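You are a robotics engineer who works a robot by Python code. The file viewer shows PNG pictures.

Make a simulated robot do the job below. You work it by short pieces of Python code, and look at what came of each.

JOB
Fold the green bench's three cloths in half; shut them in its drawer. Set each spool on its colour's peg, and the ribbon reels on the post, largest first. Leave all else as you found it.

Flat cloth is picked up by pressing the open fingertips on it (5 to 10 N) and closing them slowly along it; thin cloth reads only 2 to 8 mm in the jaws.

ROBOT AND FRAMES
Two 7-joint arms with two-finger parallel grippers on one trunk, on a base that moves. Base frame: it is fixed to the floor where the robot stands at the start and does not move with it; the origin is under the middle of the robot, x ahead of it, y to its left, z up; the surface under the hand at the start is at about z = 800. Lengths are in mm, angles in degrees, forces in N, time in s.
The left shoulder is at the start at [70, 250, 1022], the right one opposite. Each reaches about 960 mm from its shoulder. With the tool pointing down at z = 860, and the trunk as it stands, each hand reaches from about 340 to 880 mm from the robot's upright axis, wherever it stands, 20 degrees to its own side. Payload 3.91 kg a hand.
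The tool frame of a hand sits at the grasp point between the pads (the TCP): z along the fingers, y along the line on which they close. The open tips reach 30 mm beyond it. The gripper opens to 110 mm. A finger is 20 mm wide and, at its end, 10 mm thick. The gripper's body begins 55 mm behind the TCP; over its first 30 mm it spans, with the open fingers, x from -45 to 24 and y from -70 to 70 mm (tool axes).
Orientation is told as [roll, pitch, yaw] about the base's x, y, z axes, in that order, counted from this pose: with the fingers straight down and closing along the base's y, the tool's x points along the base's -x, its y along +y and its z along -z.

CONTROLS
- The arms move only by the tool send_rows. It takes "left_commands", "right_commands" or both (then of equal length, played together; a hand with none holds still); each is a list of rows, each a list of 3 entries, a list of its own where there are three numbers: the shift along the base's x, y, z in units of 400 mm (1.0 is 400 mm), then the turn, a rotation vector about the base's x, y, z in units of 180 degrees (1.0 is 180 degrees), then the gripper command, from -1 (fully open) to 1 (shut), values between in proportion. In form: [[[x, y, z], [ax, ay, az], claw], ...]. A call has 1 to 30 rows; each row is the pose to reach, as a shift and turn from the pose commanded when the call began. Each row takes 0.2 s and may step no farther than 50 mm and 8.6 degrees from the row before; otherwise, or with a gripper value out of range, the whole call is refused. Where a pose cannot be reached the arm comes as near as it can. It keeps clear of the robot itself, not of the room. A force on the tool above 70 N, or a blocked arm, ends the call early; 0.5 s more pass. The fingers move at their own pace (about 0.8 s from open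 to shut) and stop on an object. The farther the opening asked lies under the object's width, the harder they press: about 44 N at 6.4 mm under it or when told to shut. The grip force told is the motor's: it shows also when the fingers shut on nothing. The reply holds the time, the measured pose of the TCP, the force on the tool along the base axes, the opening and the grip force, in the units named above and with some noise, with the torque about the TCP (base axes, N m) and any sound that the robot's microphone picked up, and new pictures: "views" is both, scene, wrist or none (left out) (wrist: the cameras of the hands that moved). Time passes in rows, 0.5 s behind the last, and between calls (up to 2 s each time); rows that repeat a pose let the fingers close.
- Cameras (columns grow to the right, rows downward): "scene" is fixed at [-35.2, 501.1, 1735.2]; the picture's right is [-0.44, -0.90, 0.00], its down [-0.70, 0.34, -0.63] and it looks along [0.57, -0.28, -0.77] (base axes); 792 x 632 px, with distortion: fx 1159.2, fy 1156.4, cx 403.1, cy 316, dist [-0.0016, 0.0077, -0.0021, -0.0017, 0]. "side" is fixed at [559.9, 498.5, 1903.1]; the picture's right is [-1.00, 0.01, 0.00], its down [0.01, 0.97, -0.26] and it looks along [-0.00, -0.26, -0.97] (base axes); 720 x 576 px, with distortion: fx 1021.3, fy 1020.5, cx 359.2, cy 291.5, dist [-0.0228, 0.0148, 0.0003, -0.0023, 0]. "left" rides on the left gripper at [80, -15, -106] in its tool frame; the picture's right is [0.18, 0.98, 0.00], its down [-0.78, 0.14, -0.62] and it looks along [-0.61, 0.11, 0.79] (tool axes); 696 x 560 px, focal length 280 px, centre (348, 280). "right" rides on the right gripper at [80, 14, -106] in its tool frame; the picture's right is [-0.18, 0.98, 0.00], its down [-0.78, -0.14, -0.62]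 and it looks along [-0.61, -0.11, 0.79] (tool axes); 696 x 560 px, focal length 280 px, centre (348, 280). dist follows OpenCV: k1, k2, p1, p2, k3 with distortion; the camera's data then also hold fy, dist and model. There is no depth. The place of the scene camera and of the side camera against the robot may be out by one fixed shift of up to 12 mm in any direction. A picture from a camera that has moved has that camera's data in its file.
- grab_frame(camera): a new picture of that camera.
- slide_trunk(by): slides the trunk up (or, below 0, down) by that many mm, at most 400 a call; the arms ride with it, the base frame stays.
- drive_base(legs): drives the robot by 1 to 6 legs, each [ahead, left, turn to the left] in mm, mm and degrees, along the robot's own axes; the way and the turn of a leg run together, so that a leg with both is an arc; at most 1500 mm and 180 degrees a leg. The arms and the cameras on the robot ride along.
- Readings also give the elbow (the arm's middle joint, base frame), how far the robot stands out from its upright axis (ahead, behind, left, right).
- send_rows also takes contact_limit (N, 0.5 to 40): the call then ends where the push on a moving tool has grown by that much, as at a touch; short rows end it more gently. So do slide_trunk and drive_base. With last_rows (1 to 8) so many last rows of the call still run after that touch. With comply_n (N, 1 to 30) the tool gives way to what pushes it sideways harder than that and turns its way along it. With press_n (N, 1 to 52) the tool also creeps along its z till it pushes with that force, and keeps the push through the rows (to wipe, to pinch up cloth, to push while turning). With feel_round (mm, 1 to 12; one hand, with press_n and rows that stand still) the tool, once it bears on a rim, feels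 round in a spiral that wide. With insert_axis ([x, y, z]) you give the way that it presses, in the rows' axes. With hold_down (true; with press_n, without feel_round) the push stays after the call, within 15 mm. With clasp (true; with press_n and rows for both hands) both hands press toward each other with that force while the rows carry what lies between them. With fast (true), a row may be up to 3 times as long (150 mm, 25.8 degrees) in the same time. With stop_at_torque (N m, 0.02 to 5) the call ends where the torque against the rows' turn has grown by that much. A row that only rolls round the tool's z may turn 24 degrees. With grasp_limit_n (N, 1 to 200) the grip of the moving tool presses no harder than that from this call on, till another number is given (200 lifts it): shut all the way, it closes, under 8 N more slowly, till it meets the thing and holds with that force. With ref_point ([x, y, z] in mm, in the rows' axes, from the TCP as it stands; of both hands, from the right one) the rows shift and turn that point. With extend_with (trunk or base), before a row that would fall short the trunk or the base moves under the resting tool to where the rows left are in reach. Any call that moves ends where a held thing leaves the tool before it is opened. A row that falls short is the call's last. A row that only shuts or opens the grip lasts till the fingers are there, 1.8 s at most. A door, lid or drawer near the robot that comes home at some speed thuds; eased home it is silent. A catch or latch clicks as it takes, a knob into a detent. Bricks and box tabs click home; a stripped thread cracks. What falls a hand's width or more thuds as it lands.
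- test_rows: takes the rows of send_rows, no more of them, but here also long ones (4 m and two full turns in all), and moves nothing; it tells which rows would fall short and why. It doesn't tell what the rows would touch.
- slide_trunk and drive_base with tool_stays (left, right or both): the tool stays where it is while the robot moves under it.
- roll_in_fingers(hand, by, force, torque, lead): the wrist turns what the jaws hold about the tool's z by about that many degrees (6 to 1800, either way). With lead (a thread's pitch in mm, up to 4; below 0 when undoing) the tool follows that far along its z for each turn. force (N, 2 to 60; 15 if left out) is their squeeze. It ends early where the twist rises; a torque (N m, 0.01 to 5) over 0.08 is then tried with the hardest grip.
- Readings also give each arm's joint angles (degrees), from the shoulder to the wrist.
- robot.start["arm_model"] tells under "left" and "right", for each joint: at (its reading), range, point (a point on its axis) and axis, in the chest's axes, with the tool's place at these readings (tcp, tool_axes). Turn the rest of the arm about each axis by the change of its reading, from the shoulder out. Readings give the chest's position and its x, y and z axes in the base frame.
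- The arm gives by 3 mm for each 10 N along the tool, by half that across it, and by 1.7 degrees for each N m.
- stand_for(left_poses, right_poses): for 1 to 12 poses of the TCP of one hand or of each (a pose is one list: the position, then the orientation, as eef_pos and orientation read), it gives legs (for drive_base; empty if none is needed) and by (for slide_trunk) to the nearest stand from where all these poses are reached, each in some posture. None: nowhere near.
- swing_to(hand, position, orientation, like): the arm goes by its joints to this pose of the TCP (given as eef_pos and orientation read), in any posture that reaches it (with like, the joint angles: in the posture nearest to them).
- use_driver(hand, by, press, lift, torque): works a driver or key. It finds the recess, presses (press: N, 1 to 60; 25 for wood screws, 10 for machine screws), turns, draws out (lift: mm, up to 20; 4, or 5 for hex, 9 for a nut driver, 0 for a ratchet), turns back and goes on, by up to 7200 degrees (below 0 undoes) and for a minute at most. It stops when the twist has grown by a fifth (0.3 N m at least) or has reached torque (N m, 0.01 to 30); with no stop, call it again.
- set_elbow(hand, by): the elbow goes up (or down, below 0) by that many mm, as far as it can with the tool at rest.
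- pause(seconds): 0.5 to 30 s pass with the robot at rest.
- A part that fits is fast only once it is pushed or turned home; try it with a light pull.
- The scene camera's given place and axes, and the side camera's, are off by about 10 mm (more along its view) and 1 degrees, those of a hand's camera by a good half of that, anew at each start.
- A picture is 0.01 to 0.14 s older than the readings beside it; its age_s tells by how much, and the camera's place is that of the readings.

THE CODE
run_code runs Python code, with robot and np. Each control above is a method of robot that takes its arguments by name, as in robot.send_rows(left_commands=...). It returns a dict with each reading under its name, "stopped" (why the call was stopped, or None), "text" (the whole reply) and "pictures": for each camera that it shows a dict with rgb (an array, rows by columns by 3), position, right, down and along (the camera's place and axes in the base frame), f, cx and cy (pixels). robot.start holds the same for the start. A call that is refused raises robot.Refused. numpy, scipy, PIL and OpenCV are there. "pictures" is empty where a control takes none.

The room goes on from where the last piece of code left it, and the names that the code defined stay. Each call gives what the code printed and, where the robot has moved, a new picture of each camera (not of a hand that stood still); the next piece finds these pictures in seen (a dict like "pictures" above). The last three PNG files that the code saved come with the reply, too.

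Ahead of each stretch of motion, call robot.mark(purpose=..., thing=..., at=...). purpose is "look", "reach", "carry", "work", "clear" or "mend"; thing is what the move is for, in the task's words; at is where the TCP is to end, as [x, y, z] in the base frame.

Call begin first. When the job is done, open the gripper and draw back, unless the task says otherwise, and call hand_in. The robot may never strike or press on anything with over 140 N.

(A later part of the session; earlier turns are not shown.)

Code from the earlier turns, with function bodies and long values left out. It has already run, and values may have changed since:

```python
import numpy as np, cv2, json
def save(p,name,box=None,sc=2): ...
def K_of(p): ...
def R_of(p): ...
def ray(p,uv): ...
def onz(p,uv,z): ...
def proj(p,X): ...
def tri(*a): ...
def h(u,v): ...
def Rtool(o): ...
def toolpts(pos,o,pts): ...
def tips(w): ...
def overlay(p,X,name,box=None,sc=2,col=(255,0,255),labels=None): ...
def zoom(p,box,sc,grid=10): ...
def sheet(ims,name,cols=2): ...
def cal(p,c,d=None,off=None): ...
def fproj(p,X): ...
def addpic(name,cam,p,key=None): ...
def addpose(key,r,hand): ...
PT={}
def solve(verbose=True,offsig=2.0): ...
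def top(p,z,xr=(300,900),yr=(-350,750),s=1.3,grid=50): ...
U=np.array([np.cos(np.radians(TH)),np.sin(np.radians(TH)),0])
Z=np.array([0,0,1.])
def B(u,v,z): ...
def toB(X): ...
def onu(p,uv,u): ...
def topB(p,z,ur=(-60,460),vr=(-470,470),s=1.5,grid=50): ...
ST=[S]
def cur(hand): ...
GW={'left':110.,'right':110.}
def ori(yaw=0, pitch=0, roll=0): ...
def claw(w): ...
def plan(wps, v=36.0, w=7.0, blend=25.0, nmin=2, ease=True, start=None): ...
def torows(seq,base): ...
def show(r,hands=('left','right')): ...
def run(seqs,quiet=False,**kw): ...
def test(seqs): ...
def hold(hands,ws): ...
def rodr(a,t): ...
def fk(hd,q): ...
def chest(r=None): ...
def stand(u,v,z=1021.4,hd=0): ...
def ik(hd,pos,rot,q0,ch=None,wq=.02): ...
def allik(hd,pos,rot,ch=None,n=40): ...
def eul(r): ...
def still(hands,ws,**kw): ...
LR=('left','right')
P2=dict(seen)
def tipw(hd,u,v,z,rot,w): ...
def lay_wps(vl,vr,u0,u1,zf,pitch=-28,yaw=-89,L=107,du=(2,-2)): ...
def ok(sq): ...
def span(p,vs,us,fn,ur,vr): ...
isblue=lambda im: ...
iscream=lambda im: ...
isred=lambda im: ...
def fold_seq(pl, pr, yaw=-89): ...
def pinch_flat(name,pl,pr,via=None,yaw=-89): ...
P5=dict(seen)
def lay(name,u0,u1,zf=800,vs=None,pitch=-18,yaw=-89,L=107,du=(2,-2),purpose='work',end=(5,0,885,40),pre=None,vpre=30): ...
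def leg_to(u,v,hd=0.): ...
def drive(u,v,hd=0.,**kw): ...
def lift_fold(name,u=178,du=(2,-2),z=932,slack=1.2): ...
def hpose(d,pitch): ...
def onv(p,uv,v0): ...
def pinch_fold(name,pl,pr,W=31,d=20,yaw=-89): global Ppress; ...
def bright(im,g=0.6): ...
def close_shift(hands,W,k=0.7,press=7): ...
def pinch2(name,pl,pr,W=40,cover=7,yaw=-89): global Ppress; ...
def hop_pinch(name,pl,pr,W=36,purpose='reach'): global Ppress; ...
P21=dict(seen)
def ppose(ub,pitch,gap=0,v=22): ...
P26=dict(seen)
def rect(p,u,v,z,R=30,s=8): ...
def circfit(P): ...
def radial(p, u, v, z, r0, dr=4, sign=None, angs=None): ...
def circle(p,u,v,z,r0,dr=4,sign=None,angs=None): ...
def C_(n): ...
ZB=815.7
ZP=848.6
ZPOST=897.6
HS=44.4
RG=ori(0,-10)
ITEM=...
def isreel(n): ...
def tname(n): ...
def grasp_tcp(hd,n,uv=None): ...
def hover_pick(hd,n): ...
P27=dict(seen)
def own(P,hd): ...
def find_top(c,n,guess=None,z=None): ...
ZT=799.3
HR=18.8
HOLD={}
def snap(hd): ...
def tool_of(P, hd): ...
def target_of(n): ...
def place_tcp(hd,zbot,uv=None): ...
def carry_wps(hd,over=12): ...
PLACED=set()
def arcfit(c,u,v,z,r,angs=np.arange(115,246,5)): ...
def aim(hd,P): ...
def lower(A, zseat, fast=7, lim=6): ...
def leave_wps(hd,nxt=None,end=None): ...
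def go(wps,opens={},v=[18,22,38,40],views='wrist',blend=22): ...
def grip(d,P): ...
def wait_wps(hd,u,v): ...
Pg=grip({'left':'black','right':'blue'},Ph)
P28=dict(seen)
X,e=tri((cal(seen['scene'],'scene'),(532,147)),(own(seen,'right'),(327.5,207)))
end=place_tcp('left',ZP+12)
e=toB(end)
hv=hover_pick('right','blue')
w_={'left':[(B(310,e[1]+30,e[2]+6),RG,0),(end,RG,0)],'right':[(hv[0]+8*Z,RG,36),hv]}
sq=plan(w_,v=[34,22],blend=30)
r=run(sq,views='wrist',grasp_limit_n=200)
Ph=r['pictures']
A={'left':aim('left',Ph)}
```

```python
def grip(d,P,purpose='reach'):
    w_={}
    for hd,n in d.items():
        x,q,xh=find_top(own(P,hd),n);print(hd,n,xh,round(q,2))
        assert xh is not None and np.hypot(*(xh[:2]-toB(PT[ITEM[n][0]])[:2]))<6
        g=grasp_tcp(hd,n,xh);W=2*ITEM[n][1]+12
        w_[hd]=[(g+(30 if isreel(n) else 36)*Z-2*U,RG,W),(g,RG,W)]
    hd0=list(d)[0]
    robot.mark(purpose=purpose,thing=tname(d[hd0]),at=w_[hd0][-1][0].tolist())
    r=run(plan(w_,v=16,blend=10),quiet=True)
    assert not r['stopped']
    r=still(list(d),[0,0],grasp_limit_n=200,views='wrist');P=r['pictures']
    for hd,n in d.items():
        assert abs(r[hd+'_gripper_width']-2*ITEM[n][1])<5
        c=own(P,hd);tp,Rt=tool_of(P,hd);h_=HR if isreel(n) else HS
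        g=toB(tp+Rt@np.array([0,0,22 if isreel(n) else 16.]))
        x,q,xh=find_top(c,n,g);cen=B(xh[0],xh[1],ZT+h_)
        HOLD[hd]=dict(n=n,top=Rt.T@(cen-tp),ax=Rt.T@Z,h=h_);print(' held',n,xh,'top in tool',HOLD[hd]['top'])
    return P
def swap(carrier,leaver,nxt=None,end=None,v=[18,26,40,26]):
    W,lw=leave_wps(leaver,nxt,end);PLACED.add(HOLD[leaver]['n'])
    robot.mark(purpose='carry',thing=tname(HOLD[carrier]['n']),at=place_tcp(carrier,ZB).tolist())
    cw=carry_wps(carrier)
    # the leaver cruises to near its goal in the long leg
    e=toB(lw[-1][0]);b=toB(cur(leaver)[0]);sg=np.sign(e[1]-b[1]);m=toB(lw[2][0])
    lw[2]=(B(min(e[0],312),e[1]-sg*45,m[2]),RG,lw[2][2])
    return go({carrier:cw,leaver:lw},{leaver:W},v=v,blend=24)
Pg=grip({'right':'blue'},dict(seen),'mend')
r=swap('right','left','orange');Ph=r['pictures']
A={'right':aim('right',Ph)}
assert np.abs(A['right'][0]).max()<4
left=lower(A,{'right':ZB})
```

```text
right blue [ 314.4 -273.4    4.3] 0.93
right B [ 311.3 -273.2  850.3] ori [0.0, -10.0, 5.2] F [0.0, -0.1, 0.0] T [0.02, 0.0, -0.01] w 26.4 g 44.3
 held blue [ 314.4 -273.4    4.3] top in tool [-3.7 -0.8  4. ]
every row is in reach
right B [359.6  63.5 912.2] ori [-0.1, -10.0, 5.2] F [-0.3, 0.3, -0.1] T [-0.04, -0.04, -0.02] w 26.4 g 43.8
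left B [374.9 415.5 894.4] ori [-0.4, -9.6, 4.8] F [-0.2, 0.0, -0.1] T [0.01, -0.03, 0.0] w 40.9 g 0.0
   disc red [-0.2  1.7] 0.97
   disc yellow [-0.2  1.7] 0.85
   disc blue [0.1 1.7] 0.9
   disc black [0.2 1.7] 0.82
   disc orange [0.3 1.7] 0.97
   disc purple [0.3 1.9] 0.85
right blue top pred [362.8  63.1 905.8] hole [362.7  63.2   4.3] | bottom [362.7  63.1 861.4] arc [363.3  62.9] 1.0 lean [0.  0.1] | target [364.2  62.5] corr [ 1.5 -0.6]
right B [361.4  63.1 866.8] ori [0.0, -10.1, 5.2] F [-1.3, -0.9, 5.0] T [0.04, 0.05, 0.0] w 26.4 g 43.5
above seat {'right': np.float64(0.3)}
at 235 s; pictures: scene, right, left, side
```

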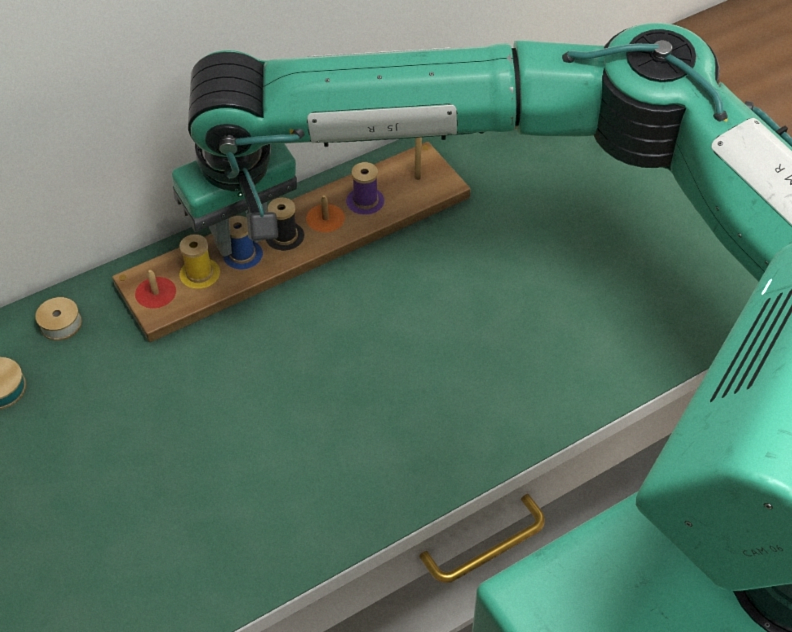

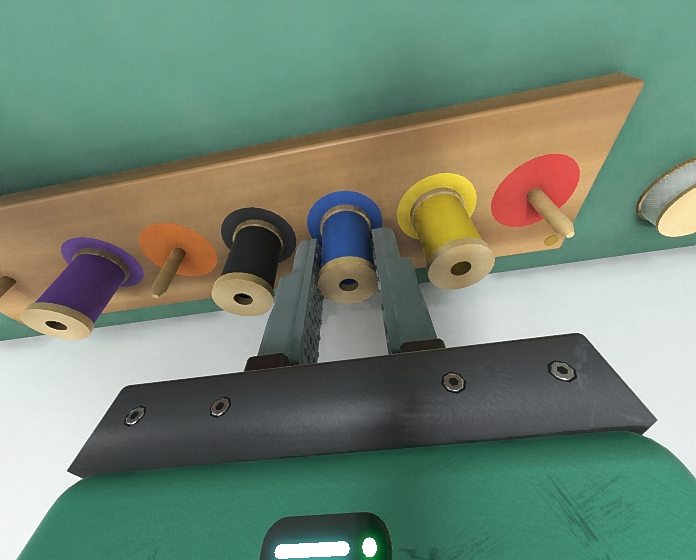

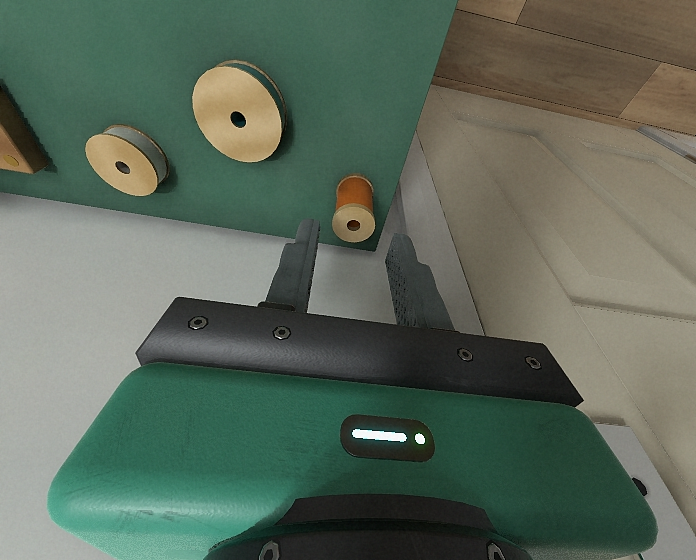

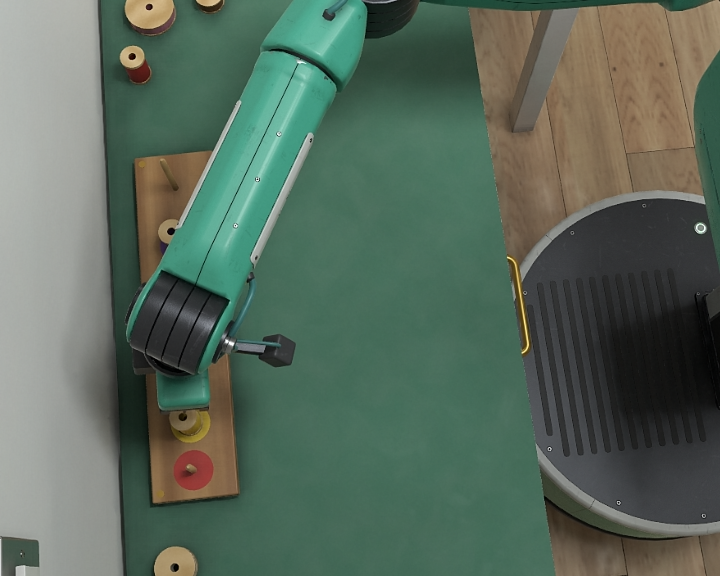

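```python
Pg=grip({'left':'orange'},dict(seen))
r=swap('left','right','red');Ph=r['pictures']
A={'left':aim('left',Ph)}
assert np.abs(A['left'][0]).max()<4
left=lower(A,{'left':ZB})
```

```text
left orange [386.3 414.9   4.3] 0.99
left B [384.3 415.7 844.6] ori [0.1, -9.9, 5.2] F [0.0, 0.2, -0.3] T [0.0, 0.0, 0.0] w 27.1 g 44.1
 held orange [386.5 415.5   4.4] top in tool [-1.3  1.3  3.3]
every row is in reach
left B [361.6 -42.2 906. ] ori [0.2, -10.1, 5.3] F [-0.2, -0.1, -0.1] T [0.03, -0.03, 0.01] w 26.4 g 43.5
right B [ 386.7 -314.1  899.6] ori [0.0, -10.1, 5.3] F [0.1, -0.1, -0.2] T [0.01, 0.01, -0.01] w 41.2 g 0.1
   disc yellow [0.8 0.6] 0.71
   disc blue [0.8 0.2] 0.85
   disc black [ 0.8 -0.1] 0.82
   disc orange [ 0.6 -0.2] 0.82
   disc purple [ 0.5 -0.2] 0.83
left orange top pred [363.7 -42.6 905.3] hole [362.7 -42.6   4.4] | bottom [362.8 -42.5 860.9] arc [363.6 -42.4] 1.0 lean [-0.2 -0.1] | target [364.6 -39.2] corr [1.8 3.3]
left B [363.3 -38.8 861. ] ori [0.1, -9.9, 5.2] F [-1.2, -0.9, 4.9] T [0.0, 0.11, 0.02] w 26.4 g 44.0
above seat {'left': np.float64(0.2)}
at 246 s; pictures: scene, right, left, side
```

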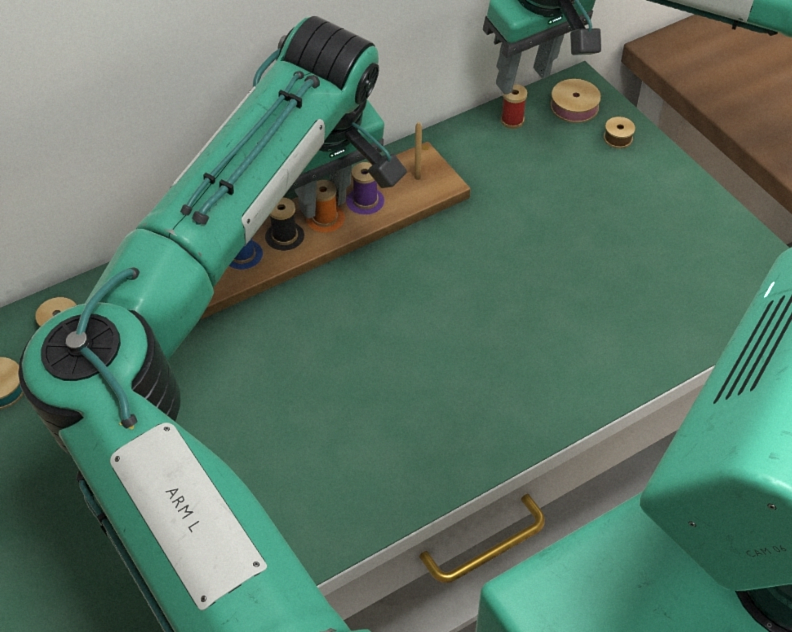

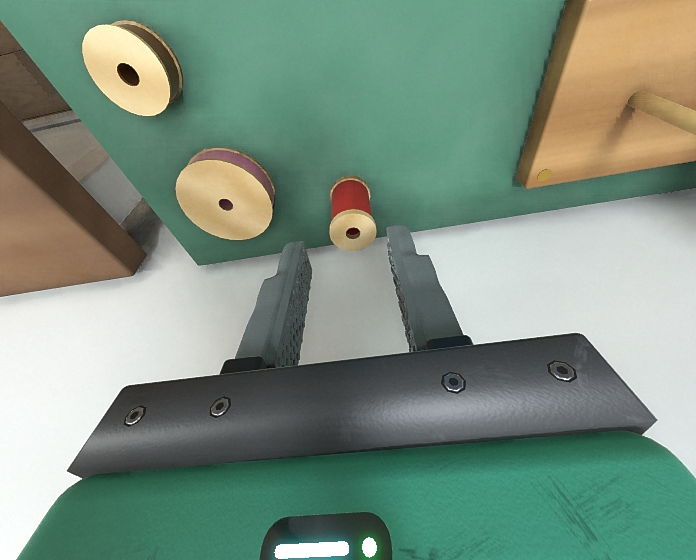

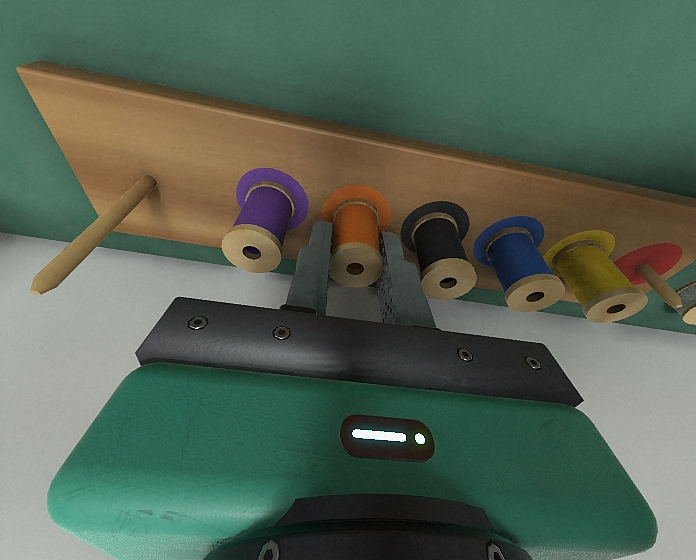

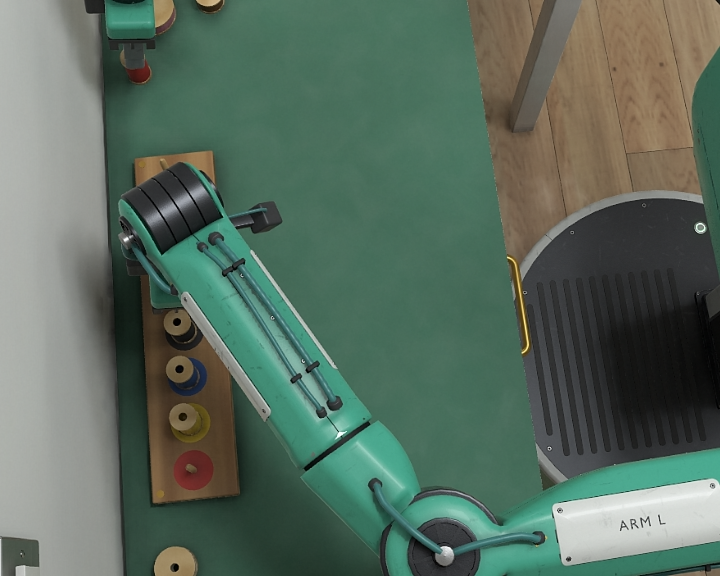

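```python
Pg=grip({'right':'red'},dict(seen))
r=swap('right','left','teal');Ph=r['pictures']
A={'right':aim('right',Ph)}
assert np.abs(A['right'][0]).max()<4.5
left=lower(A,{'right':ZB})
```

```text
right red [ 400.2 -311.2    4.3] 0.79
right B [ 397.6 -311.1  850.2] ori [0.1, -10.0, 4.7] F [0.0, 0.1, -0.2] T [-0.01, -0.01, -0.01] w 26.7 g 44.3
 held red [ 400.3 -311.2    4.3] top in tool [-2.9 -0.9  3.9]
every row is in reach
right B [361.5 161.6 911.5] ori [-0.3, -9.7, 5.3] F [0.0, -0.2, -0.3] T [0.02, 0.0, -0.01] w 26.7 g 43.8
left B [332.9 339.2 889.7] ori [-0.2, -10.1, 5.1] F [0.0, -0.2, -0.2] T [0.04, -0.01, 0.01] w 64.4 g 0.2
   disc red [-0.5  2. ] 0.92
   disc yellow [-0.2  2. ] 0.81
   disc blue [-0.1  2.2] 0.85
   disc black [0.1 2.3] 0.71
right red top pred [363.9 161.4 905. ] hole [363.9 161.4   4.4] | bottom [363.7 161.1 860.6] arc [364. 161.] 1.0 lean [0.3 0.4] | target [364.1 162.6] corr [0.4 1.5]
right B [362.1 163.1 865.7] ori [-0.3, -9.9, 5.2] F [1.2, -0.8, 3.8] T [0.03, -0.13, -0.03] w 26.7 g 44.3
above seat {'right': np.float64(-0.9)}
at 257 s; pictures: scene, right, left, side
```

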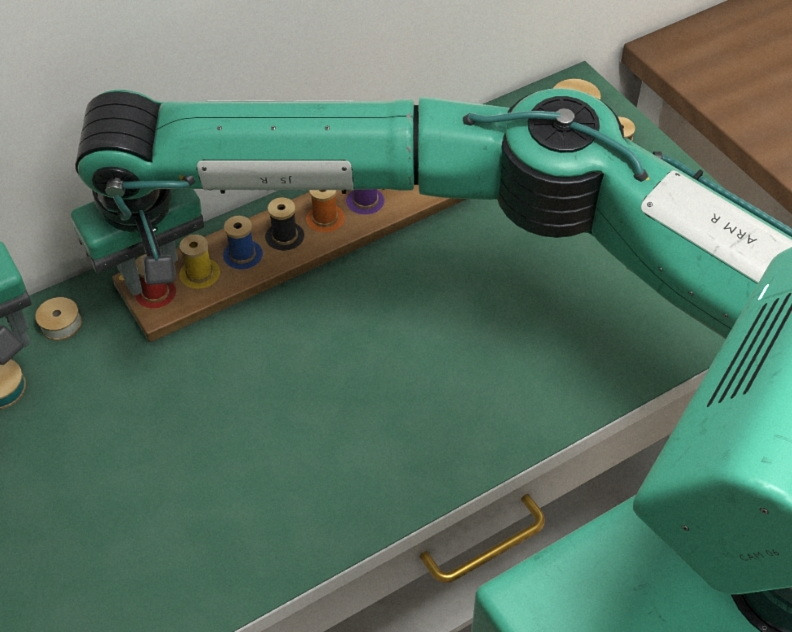

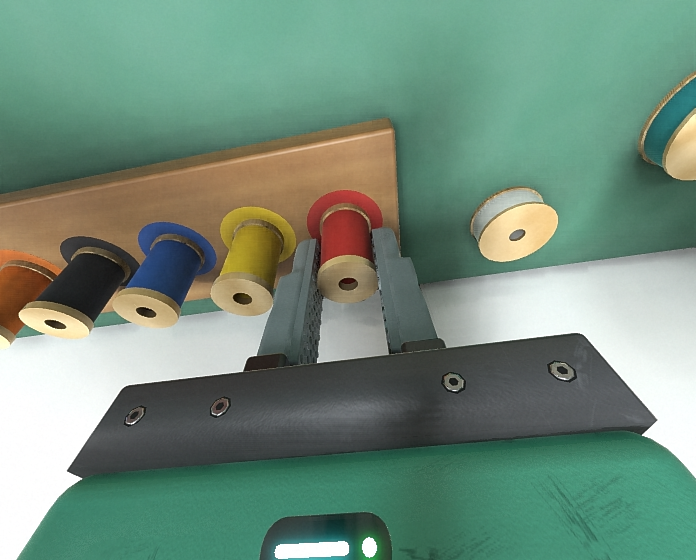

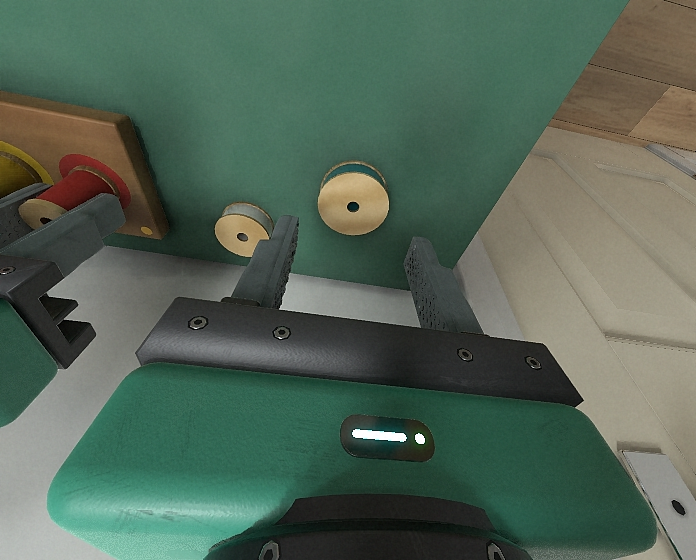

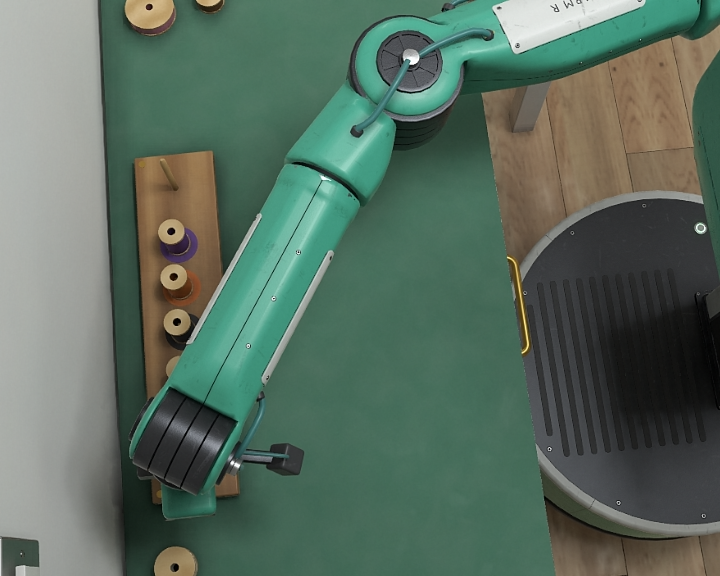

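```python
W,lw=leave_wps('right','mauve');PLACED.add('red')
e=toB(lw[-1][0]);m=toB(lw[2][0]);lw=lw[:3]+[(B(312,-290,m[2]),RG,lw[-1][2]),lw[-1]]
robot.mark(purpose='reach',thing='mauve ribbon reel',at=grasp_tcp('right','mauve').tolist())
r=go({'right':lw},{'right':W},v=[18,24,38,44,30]);Phr=r['pictures']
ims=[]
for nm,P,hd in (('27',P27,'right'),('28',P28,'right'),('2',P2,'right'),('5',P5,'left'),('21',P21,'left'),('sc',P26,'scene'),('sd',P26,'side')):
    c=own(P,hd) if hd in LR else cal(P[hd],hd)
    b=toB(PT['d_purple']);x,q=circle(c,b[0],b[1],ZB,21,4);off=(x[:2]-b[:2]) if (x is not None and q>.5) else np.zeros(2)
    cam=toB(c['position']);a0=np.degrees(np.arctan2(cam[1]+156,cam[0]-363))
    ar,qa=arcfit(c,363.5+off[0],-156+off[1],ZB,3.5,a0+np.arange(-95,96,8))
    print(nm,'disc off',off,round(q,2),'base',ar-off,round(qa,2))
    for z in (ZB,ZPOST):
        im=topB(c,z,(363+off[0]-12,363+off[0]+12),(-156+off[1]-12,-156+off[1]+12),9,0).copy();cv2.circle(im,(108,108),2,(255,0,255),-1);cv2.circle(im,(108,108),int(9*(3.5 if z==ZB else 1.6)),(255,0,255),1);ims.append(im)
sheet(ims[0::2]+ims[1::2],'c.png',7)
```

```text
every row is in reach
right B [ 367.9 -388.8  896.1] ori [0.1, -9.9, 5.3] F [-0.1, -0.1, 0.1] T [0.01, -0.01, -0.01] w 72.3 g 0.0
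27 disc off [0.7 1. ] 0.96 base [ 363.9 -156.9] 1.0
28 disc off [0.6 0.9] 0.85 base [ 363.9 -157. ] 1.0
2 disc off [-2.6  0.5] 0.96 base [ 363.4 -156.7] 1.0
5 disc off [ 1.3 -0.9] 0.93 base [ 363.6 -157.1] 1.0
21 disc off [0. 0.] 0.5 base [ 361.8 -154.9] 0.79
sc disc off [0.4 0.1] 0.93 base [ 363.8 -156.8] 1.0
sd disc off [ 0.1 -0.2] 1.0 base [ 363.4 -156.8] 0.96
at 263 s; pictures: scene, right, side, c.png
```

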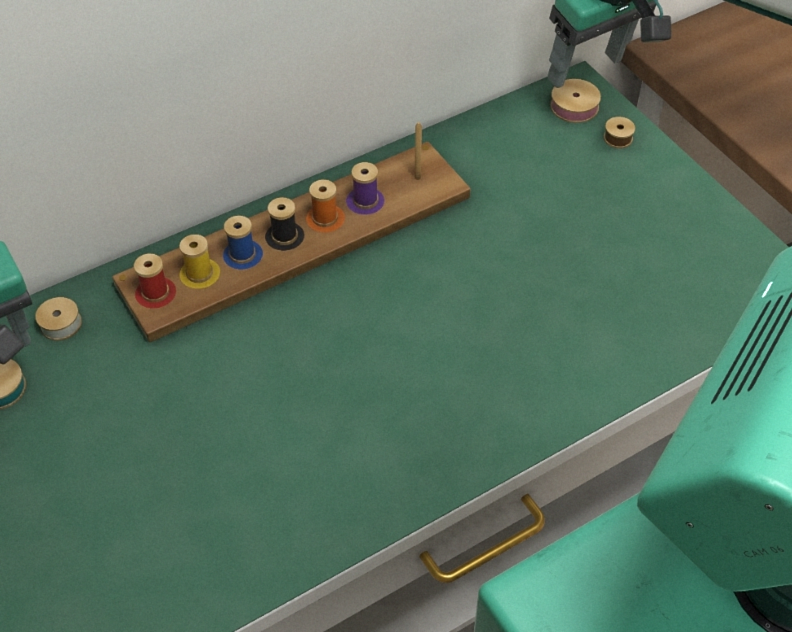

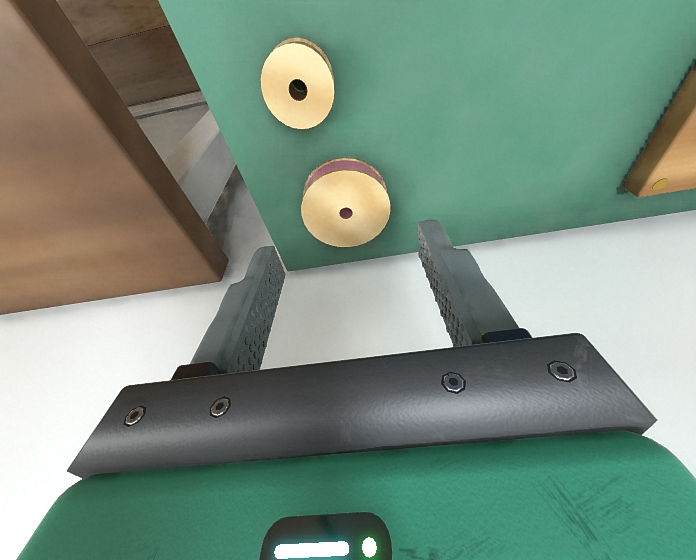

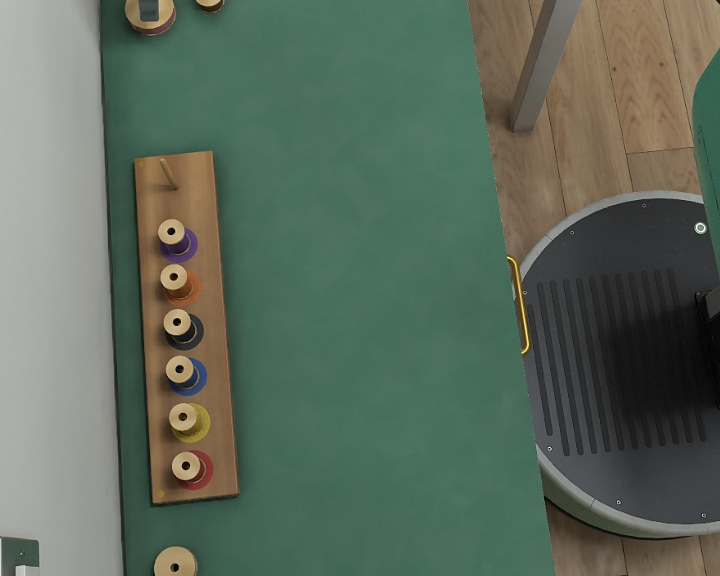

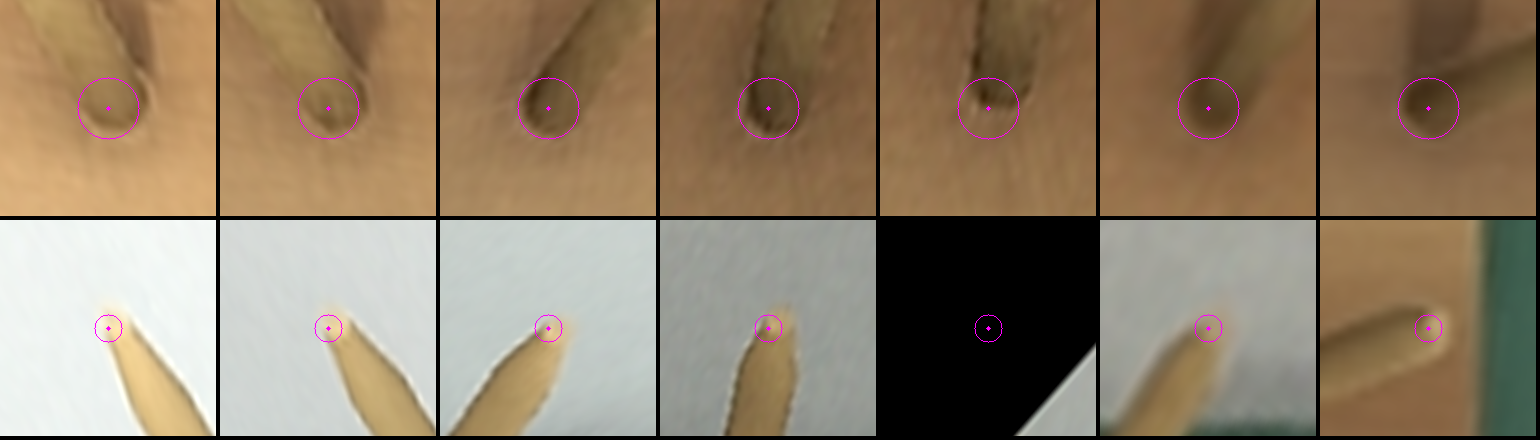

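```python
PT['post_top']=B(363.7,-156.9,ZPOST)
def reel_wps(hd):
    end=place_tcp(hd,ZPOST+11);b=toB(cur(hd)[0]);e=toB(end);sg=np.sign(e[1]-b[1]);far=abs(e[1]-b[1])
    if b[2]<880: l=[(B(b[0]-5,b[1],b[2]+45),RG,0),(B(min(b[0],e[0])-12,b[1]+sg*min(50,far*.3),e[2]-8),RG,0)]
    else: l=[(B(b[0],b[1]+sg*5,b[2]),RG,0),(B(b[0]+3,b[1]+sg*25,e[2]),RG,0)]
    return l+[(B(e[0]-6,e[1]-sg*45,e[2]+5),RG,0),(end,RG,0)]
def reel_wait(hd,v):
    z=place_tcp(hd,ZPOST+5)[2];b=toB(cur(hd)[0])
    return [(B(b[0]-5,b[1],b[2]+45),RG,0),(B(b[0]-14,b[1]+(v-b[1])*.2,z-10),RG,0),(B(338,b[1]+(v-b[1])*.85,z),RG,0),(B(338,v,z),RG,0)]
Pnow={'left':robot.grab_frame(camera='left')['pictures']['left'],'right':seen['right']}
Pg=grip({'right':'mauve','left':'teal'},Pnow)
robot.mark(purpose='carry',thing='mauve ribbon reel',at=place_tcp('right',ZB).tolist())
r=go({'right':reel_wps('right'),'left':reel_wait('left',130)},v=[18,26,32,20],blend=26);Ph=r['pictures']
A={'right':aim('right',Ph)}
print('post base',arcfit(own(Ph,'right'),363.7,-156.9,ZB,3.5,np.arange(85,276,8)))
```

```text
right mauve [ 381.6 -389.5    4.3] 1.0
left teal [344.8 338.2   4.3] 0.97
right B [ 376.8 -389.8  836. ] ori [-0.1, -10.2, 5.3] F [0.0, 0.0, -0.1] T [0.01, 0.0, -0.01] w 56.4 g 43.7
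left B [340.6 338.1 830. ] ori [0.3, -10.0, 5.1] F [0.0, -0.2, 0.0] T [0.03, 0.02, 0.0] w 48.5 g 44.6
 held mauve [ 381.4 -390.1    4.4] top in tool [-3.2 -0.8 15.4]
 held teal [344.7 337.9   4.3] top in tool [-1.4  1.2 14.7]
every row is in reach
right B [ 358.7 -156.   945.5] ori [0.2, -9.6, 5.2] F [0.0, 0.3, -0.3] T [-0.04, 0.0, -0.02] w 56.4 g 44.1
left B [338.8 130.1 933.7] ori [-0.1, -9.9, 5.2] F [0.1, -0.1, -0.3] T [0.03, 0.0, 0.0] w 47.5 g 40.1
   disc black [0.7 1.5] 0.76
   disc orange [0.8 1.4] 0.81
   disc purple [0.8 1.5] 0.81
right mauve top pred [ 363.4 -156.   927.5] hole [ 363.4 -156.     4.3] | bottom [ 363.2 -155.9  908.7] arc [ 364.  -156.2] 0.96 lean [ 0.6 -0.3] | target [ 364.5 -155.4] corr [1.3 0.4]
post base (array([ 364.7, -155.3]), np.float64(0.9166666666666666))
at 269 s; pictures: scene, right, left, side
```

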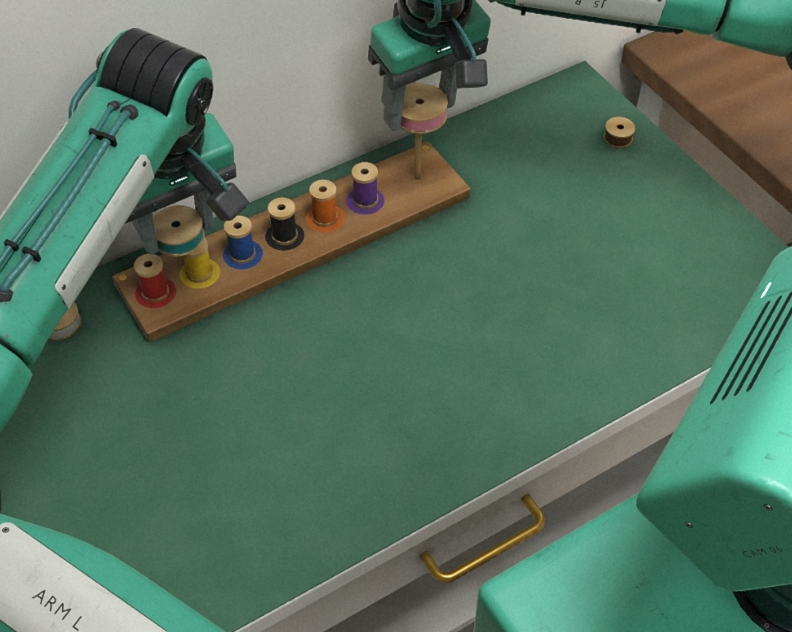

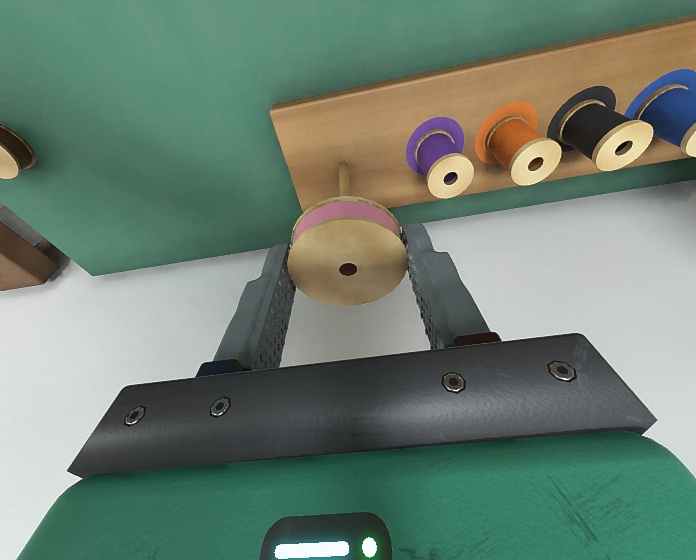

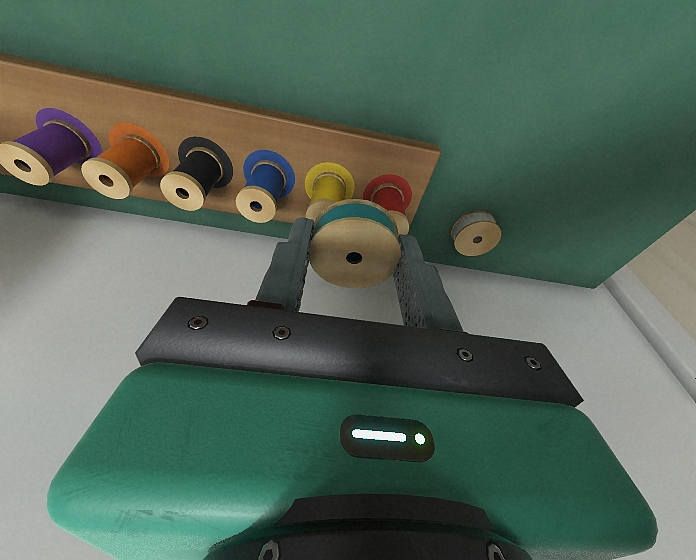

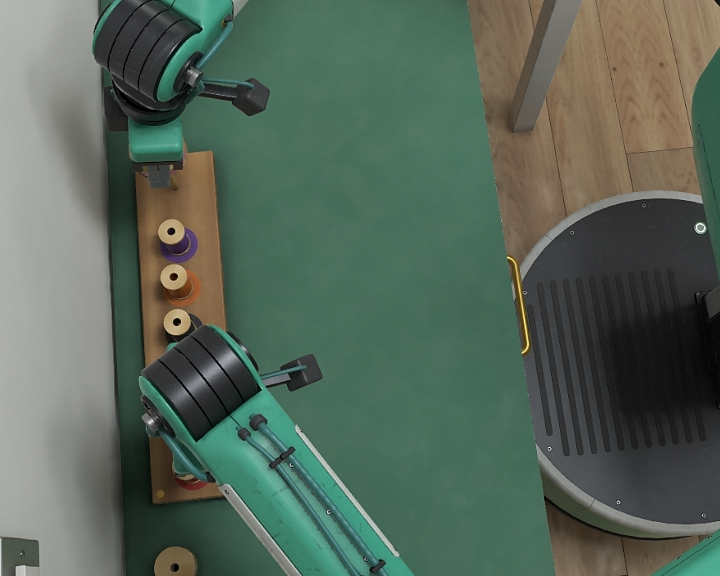

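```python
A={'right':(np.array([1.0,0.5]),A['right'][1])}
left=lower(A,{'right':ZB})
```

```text
right B [ 359.1 -155.6  851.5] ori [0.3, -9.8, 5.2] F [-0.3, -0.7, 2.2] T [0.01, -0.01, -0.02] w 56.4 g 44.1
above seat {'right': np.float64(-1.0)}
at 274 s; pictures: scene, right, side
```

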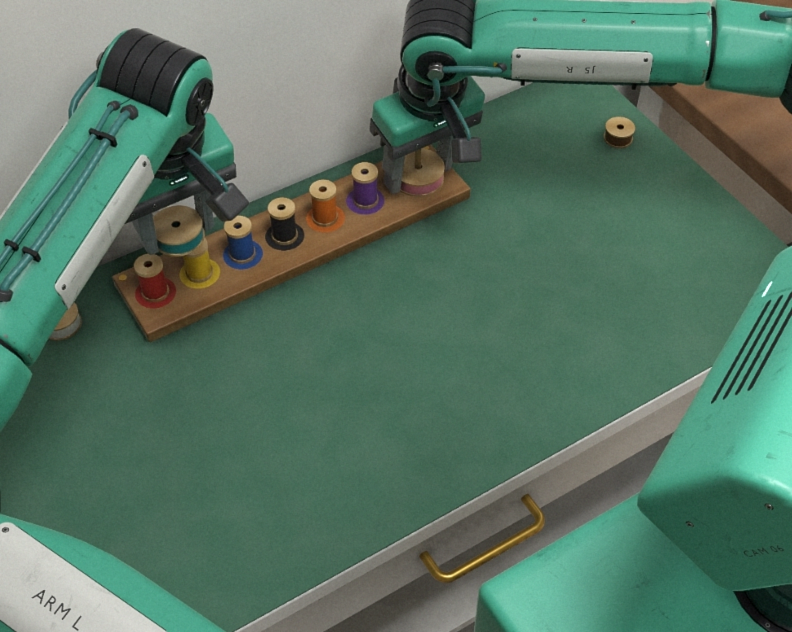

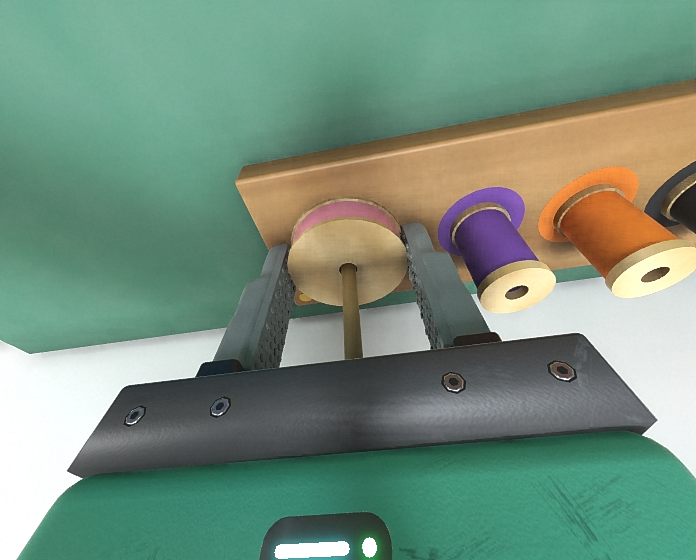

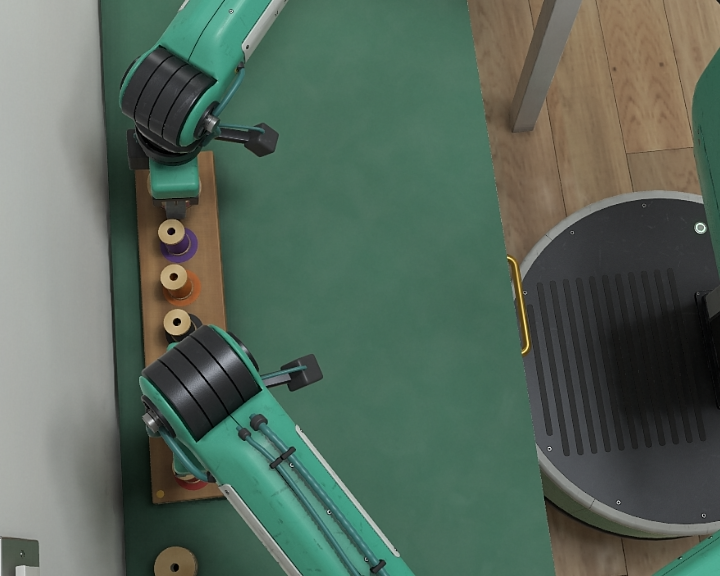

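```python
def swap_reel(carrier,leaver,nxt=None,end=None,zseat=None):
    W,lw=leave_wps(leaver,nxt,end)
    e=toB(lw[-1][0]);b=toB(cur(leaver)[0]);sg=np.sign(e[1]-b[1]);m=toB(lw[2][0])
    lw[2]=(B(min(e[0],308),e[1]-sg*45,m[2]),RG,lw[2][2])
    robot.mark(purpose='carry',thing=tname(HOLD[carrier]['n']),at=place_tcp(carrier,zseat).tolist())
    return go({carrier:reel_wps(carrier),leaver:lw},{leaver:W},v=[14,20,34,20],blend=18)
r=swap_reel('left','right','brown',zseat=ZB+HR);Ph=r['pictures']
A={'left':aim('left',Ph)}
assert np.abs(A['left'][0]).max()<4.5
left=lower(A,{'left':ZB+HR})
```

```text
every row is in reach
left B [ 359.8 -158.2  939.2] ori [0.0, -10.1, 5.2] F [-0.1, 0.1, -0.3] T [0.01, -0.01, 0.0] w 47.5 g 40.1
right B [ 295.9 -399.4  897.1] ori [0.0, -10.1, 4.8] F [-0.2, 0.0, 0.0] T [0.0, -0.03, -0.01] w 46.9 g 0.0
   disc black [1.7 1.2] 0.72
   disc orange [1.6 0.8] 0.79
   disc purple [1.2 0.5] 0.88
left teal top pred [ 364.  -158.4  927.2] hole [ 364.  -158.5    4.3] | bottom [ 364.1 -158.6  908.4] arc [ 364.8 -158.4] 0.93 lean [-0.1  0.3] | target [ 365.1 -156.2] corr [1.  2.3]
left B [ 359.8 -155.9  865. ] ori [0.0, -10.1, 5.1] F [-2.0, -2.1, 1.4] T [0.04, 0.02, 0.02] w 47.5 g 40.0
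STOPPED stopped in row 12 (left hand): the force on the tool changed by as much as was asked; the commanded pose now lies on the row's line, as far along as the tool got
above seat {'left': np.float64(-0.3)}
at 282 s; pictures: scene, right, left, side
```

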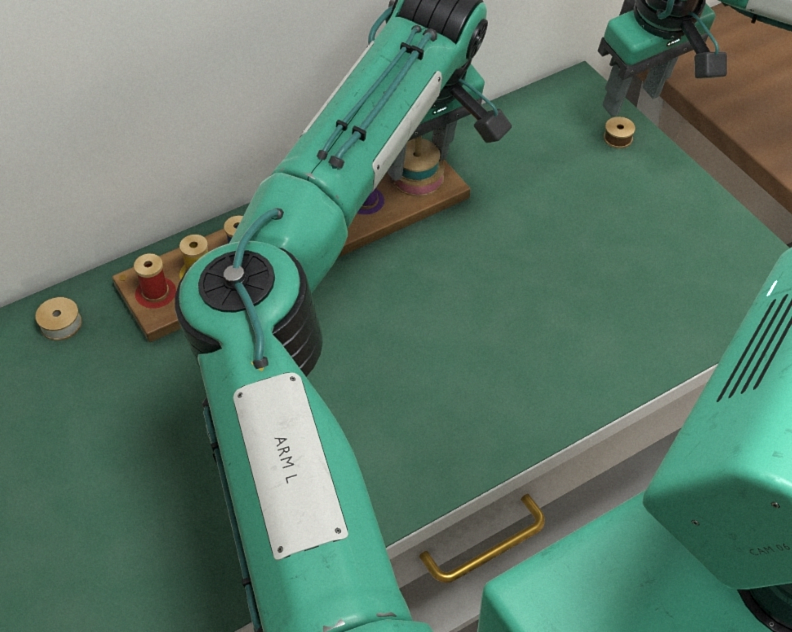

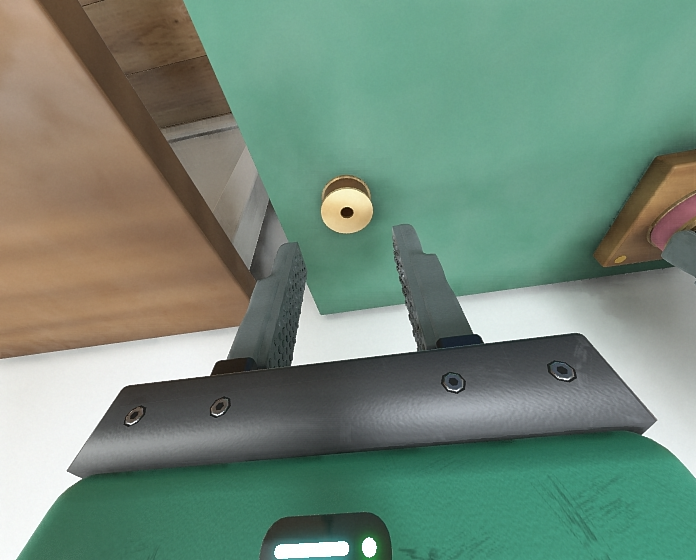

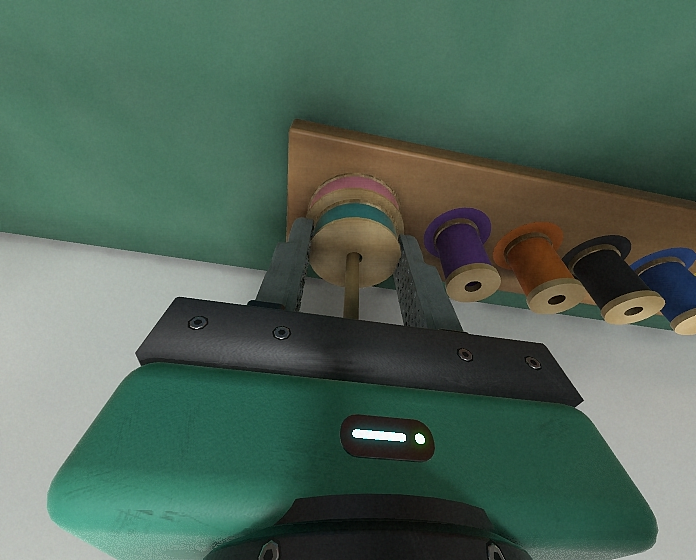

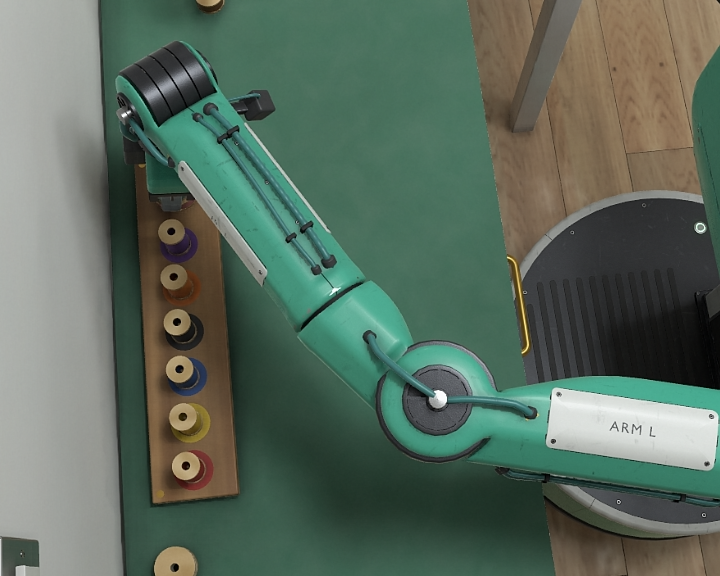

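```python
W,lw=leave_wps('left','grey')
m=toB(lw[2][0]);lw=lw[:3]+[(B(312,185,m[2]),RG,lw[-1][2]),lw[-1]]
robot.mark(purpose='reach',thing='grey ribbon reel',at=grasp_tcp('left','grey').tolist())
r=go({'left':lw},{'left':W},v=[14,20,36,44,28],blend=18)
Pnow={'left':r['pictures']['left'],'right':robot.grab_frame(camera='right')['pictures']['right']}
Pg=grip({'left':'grey','right':'brown'},Pnow)
robot.mark(purpose='carry',thing='grey ribbon reel',at=place_tcp('left',ZB+2*HR).tolist())
r=go({'left':reel_wps('left'),'right':reel_wait('right',-385)},v=[18,26,36,20],blend=26);Ph=r['pictures']
A={'left':aim('left',Ph)}
assert np.abs(A['left'][0]).max()<4.5
A={'left':(A['left'][0]-np.array([.4,.2]),A['left'][1])}
left=lower(A,{'left':ZB+2*HR})
```

```text
every row is in reach
left B [377.3 258.4 892.3] ori [0.0, -9.8, 5.1] F [-0.1, -0.1, -0.2] T [0.02, -0.02, 0.0] w 57.8 g 0.1
left grey [389.6 257.8   4.4] 1.0
right brown [ 310.1 -399.8    4.2] 0.97
left B [385.8 258.  830.6] ori [-0.1, -10.0, 5.6] F [0.0, -0.1, 0.1] T [0.02, 0.0, 0.01] w 40.3 g 43.8
right B [ 306.  -400.4  835.2] ori [-0.1, -10.2, 5.4] F [-0.2, -0.1, 0.0] T [0.02, -0.03, -0.02] w 32.0 g 44.0
 held grey [389.4 257.5   4.3] top in tool [-0.4  1.2 14.8]
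 held brown [ 309.4 -400.4    4.3] top in tool [-2.2 -0.7 14.5]
every row is in reach
left B [ 360.6 -159.   939.5] ori [0.0, -10.2, 4.7] F [0.0, -0.3, -0.1] T [0.04, 0.0, 0.02] w 40.3 g 44.3
right B [ 338.6 -385.5  938.5] ori [0.2, -9.7, 4.8] F [-0.1, 0.1, 0.0] T [-0.01, -0.01, -0.02] w 32.0 g 43.7
   disc black [1.5 0.8] 0.71
   disc orange [1.3 0.3] 0.81
   disc purple [1.  0.1] 0.83
left grey top pred [ 363.9 -159.3  927.1] hole [ 364.  -159.4    4.4] | bottom [ 364.  -159.4  908.3] arc [ 364.7 -159.2] 0.96 lean [-0.2 -0.1] | target [ 364.8 -156.7] corr [0.8 2.7]
left B [ 361.1 -156.8  882.5] ori [0.1, -10.3, 4.7] F [0.5, -0.6, 1.6] T [0.06, -0.01, 0.01] w 40.3 g 44.0
above seat {'left': np.float64(-2.0)}
at 297 s; pictures: scene, right, left, side
```

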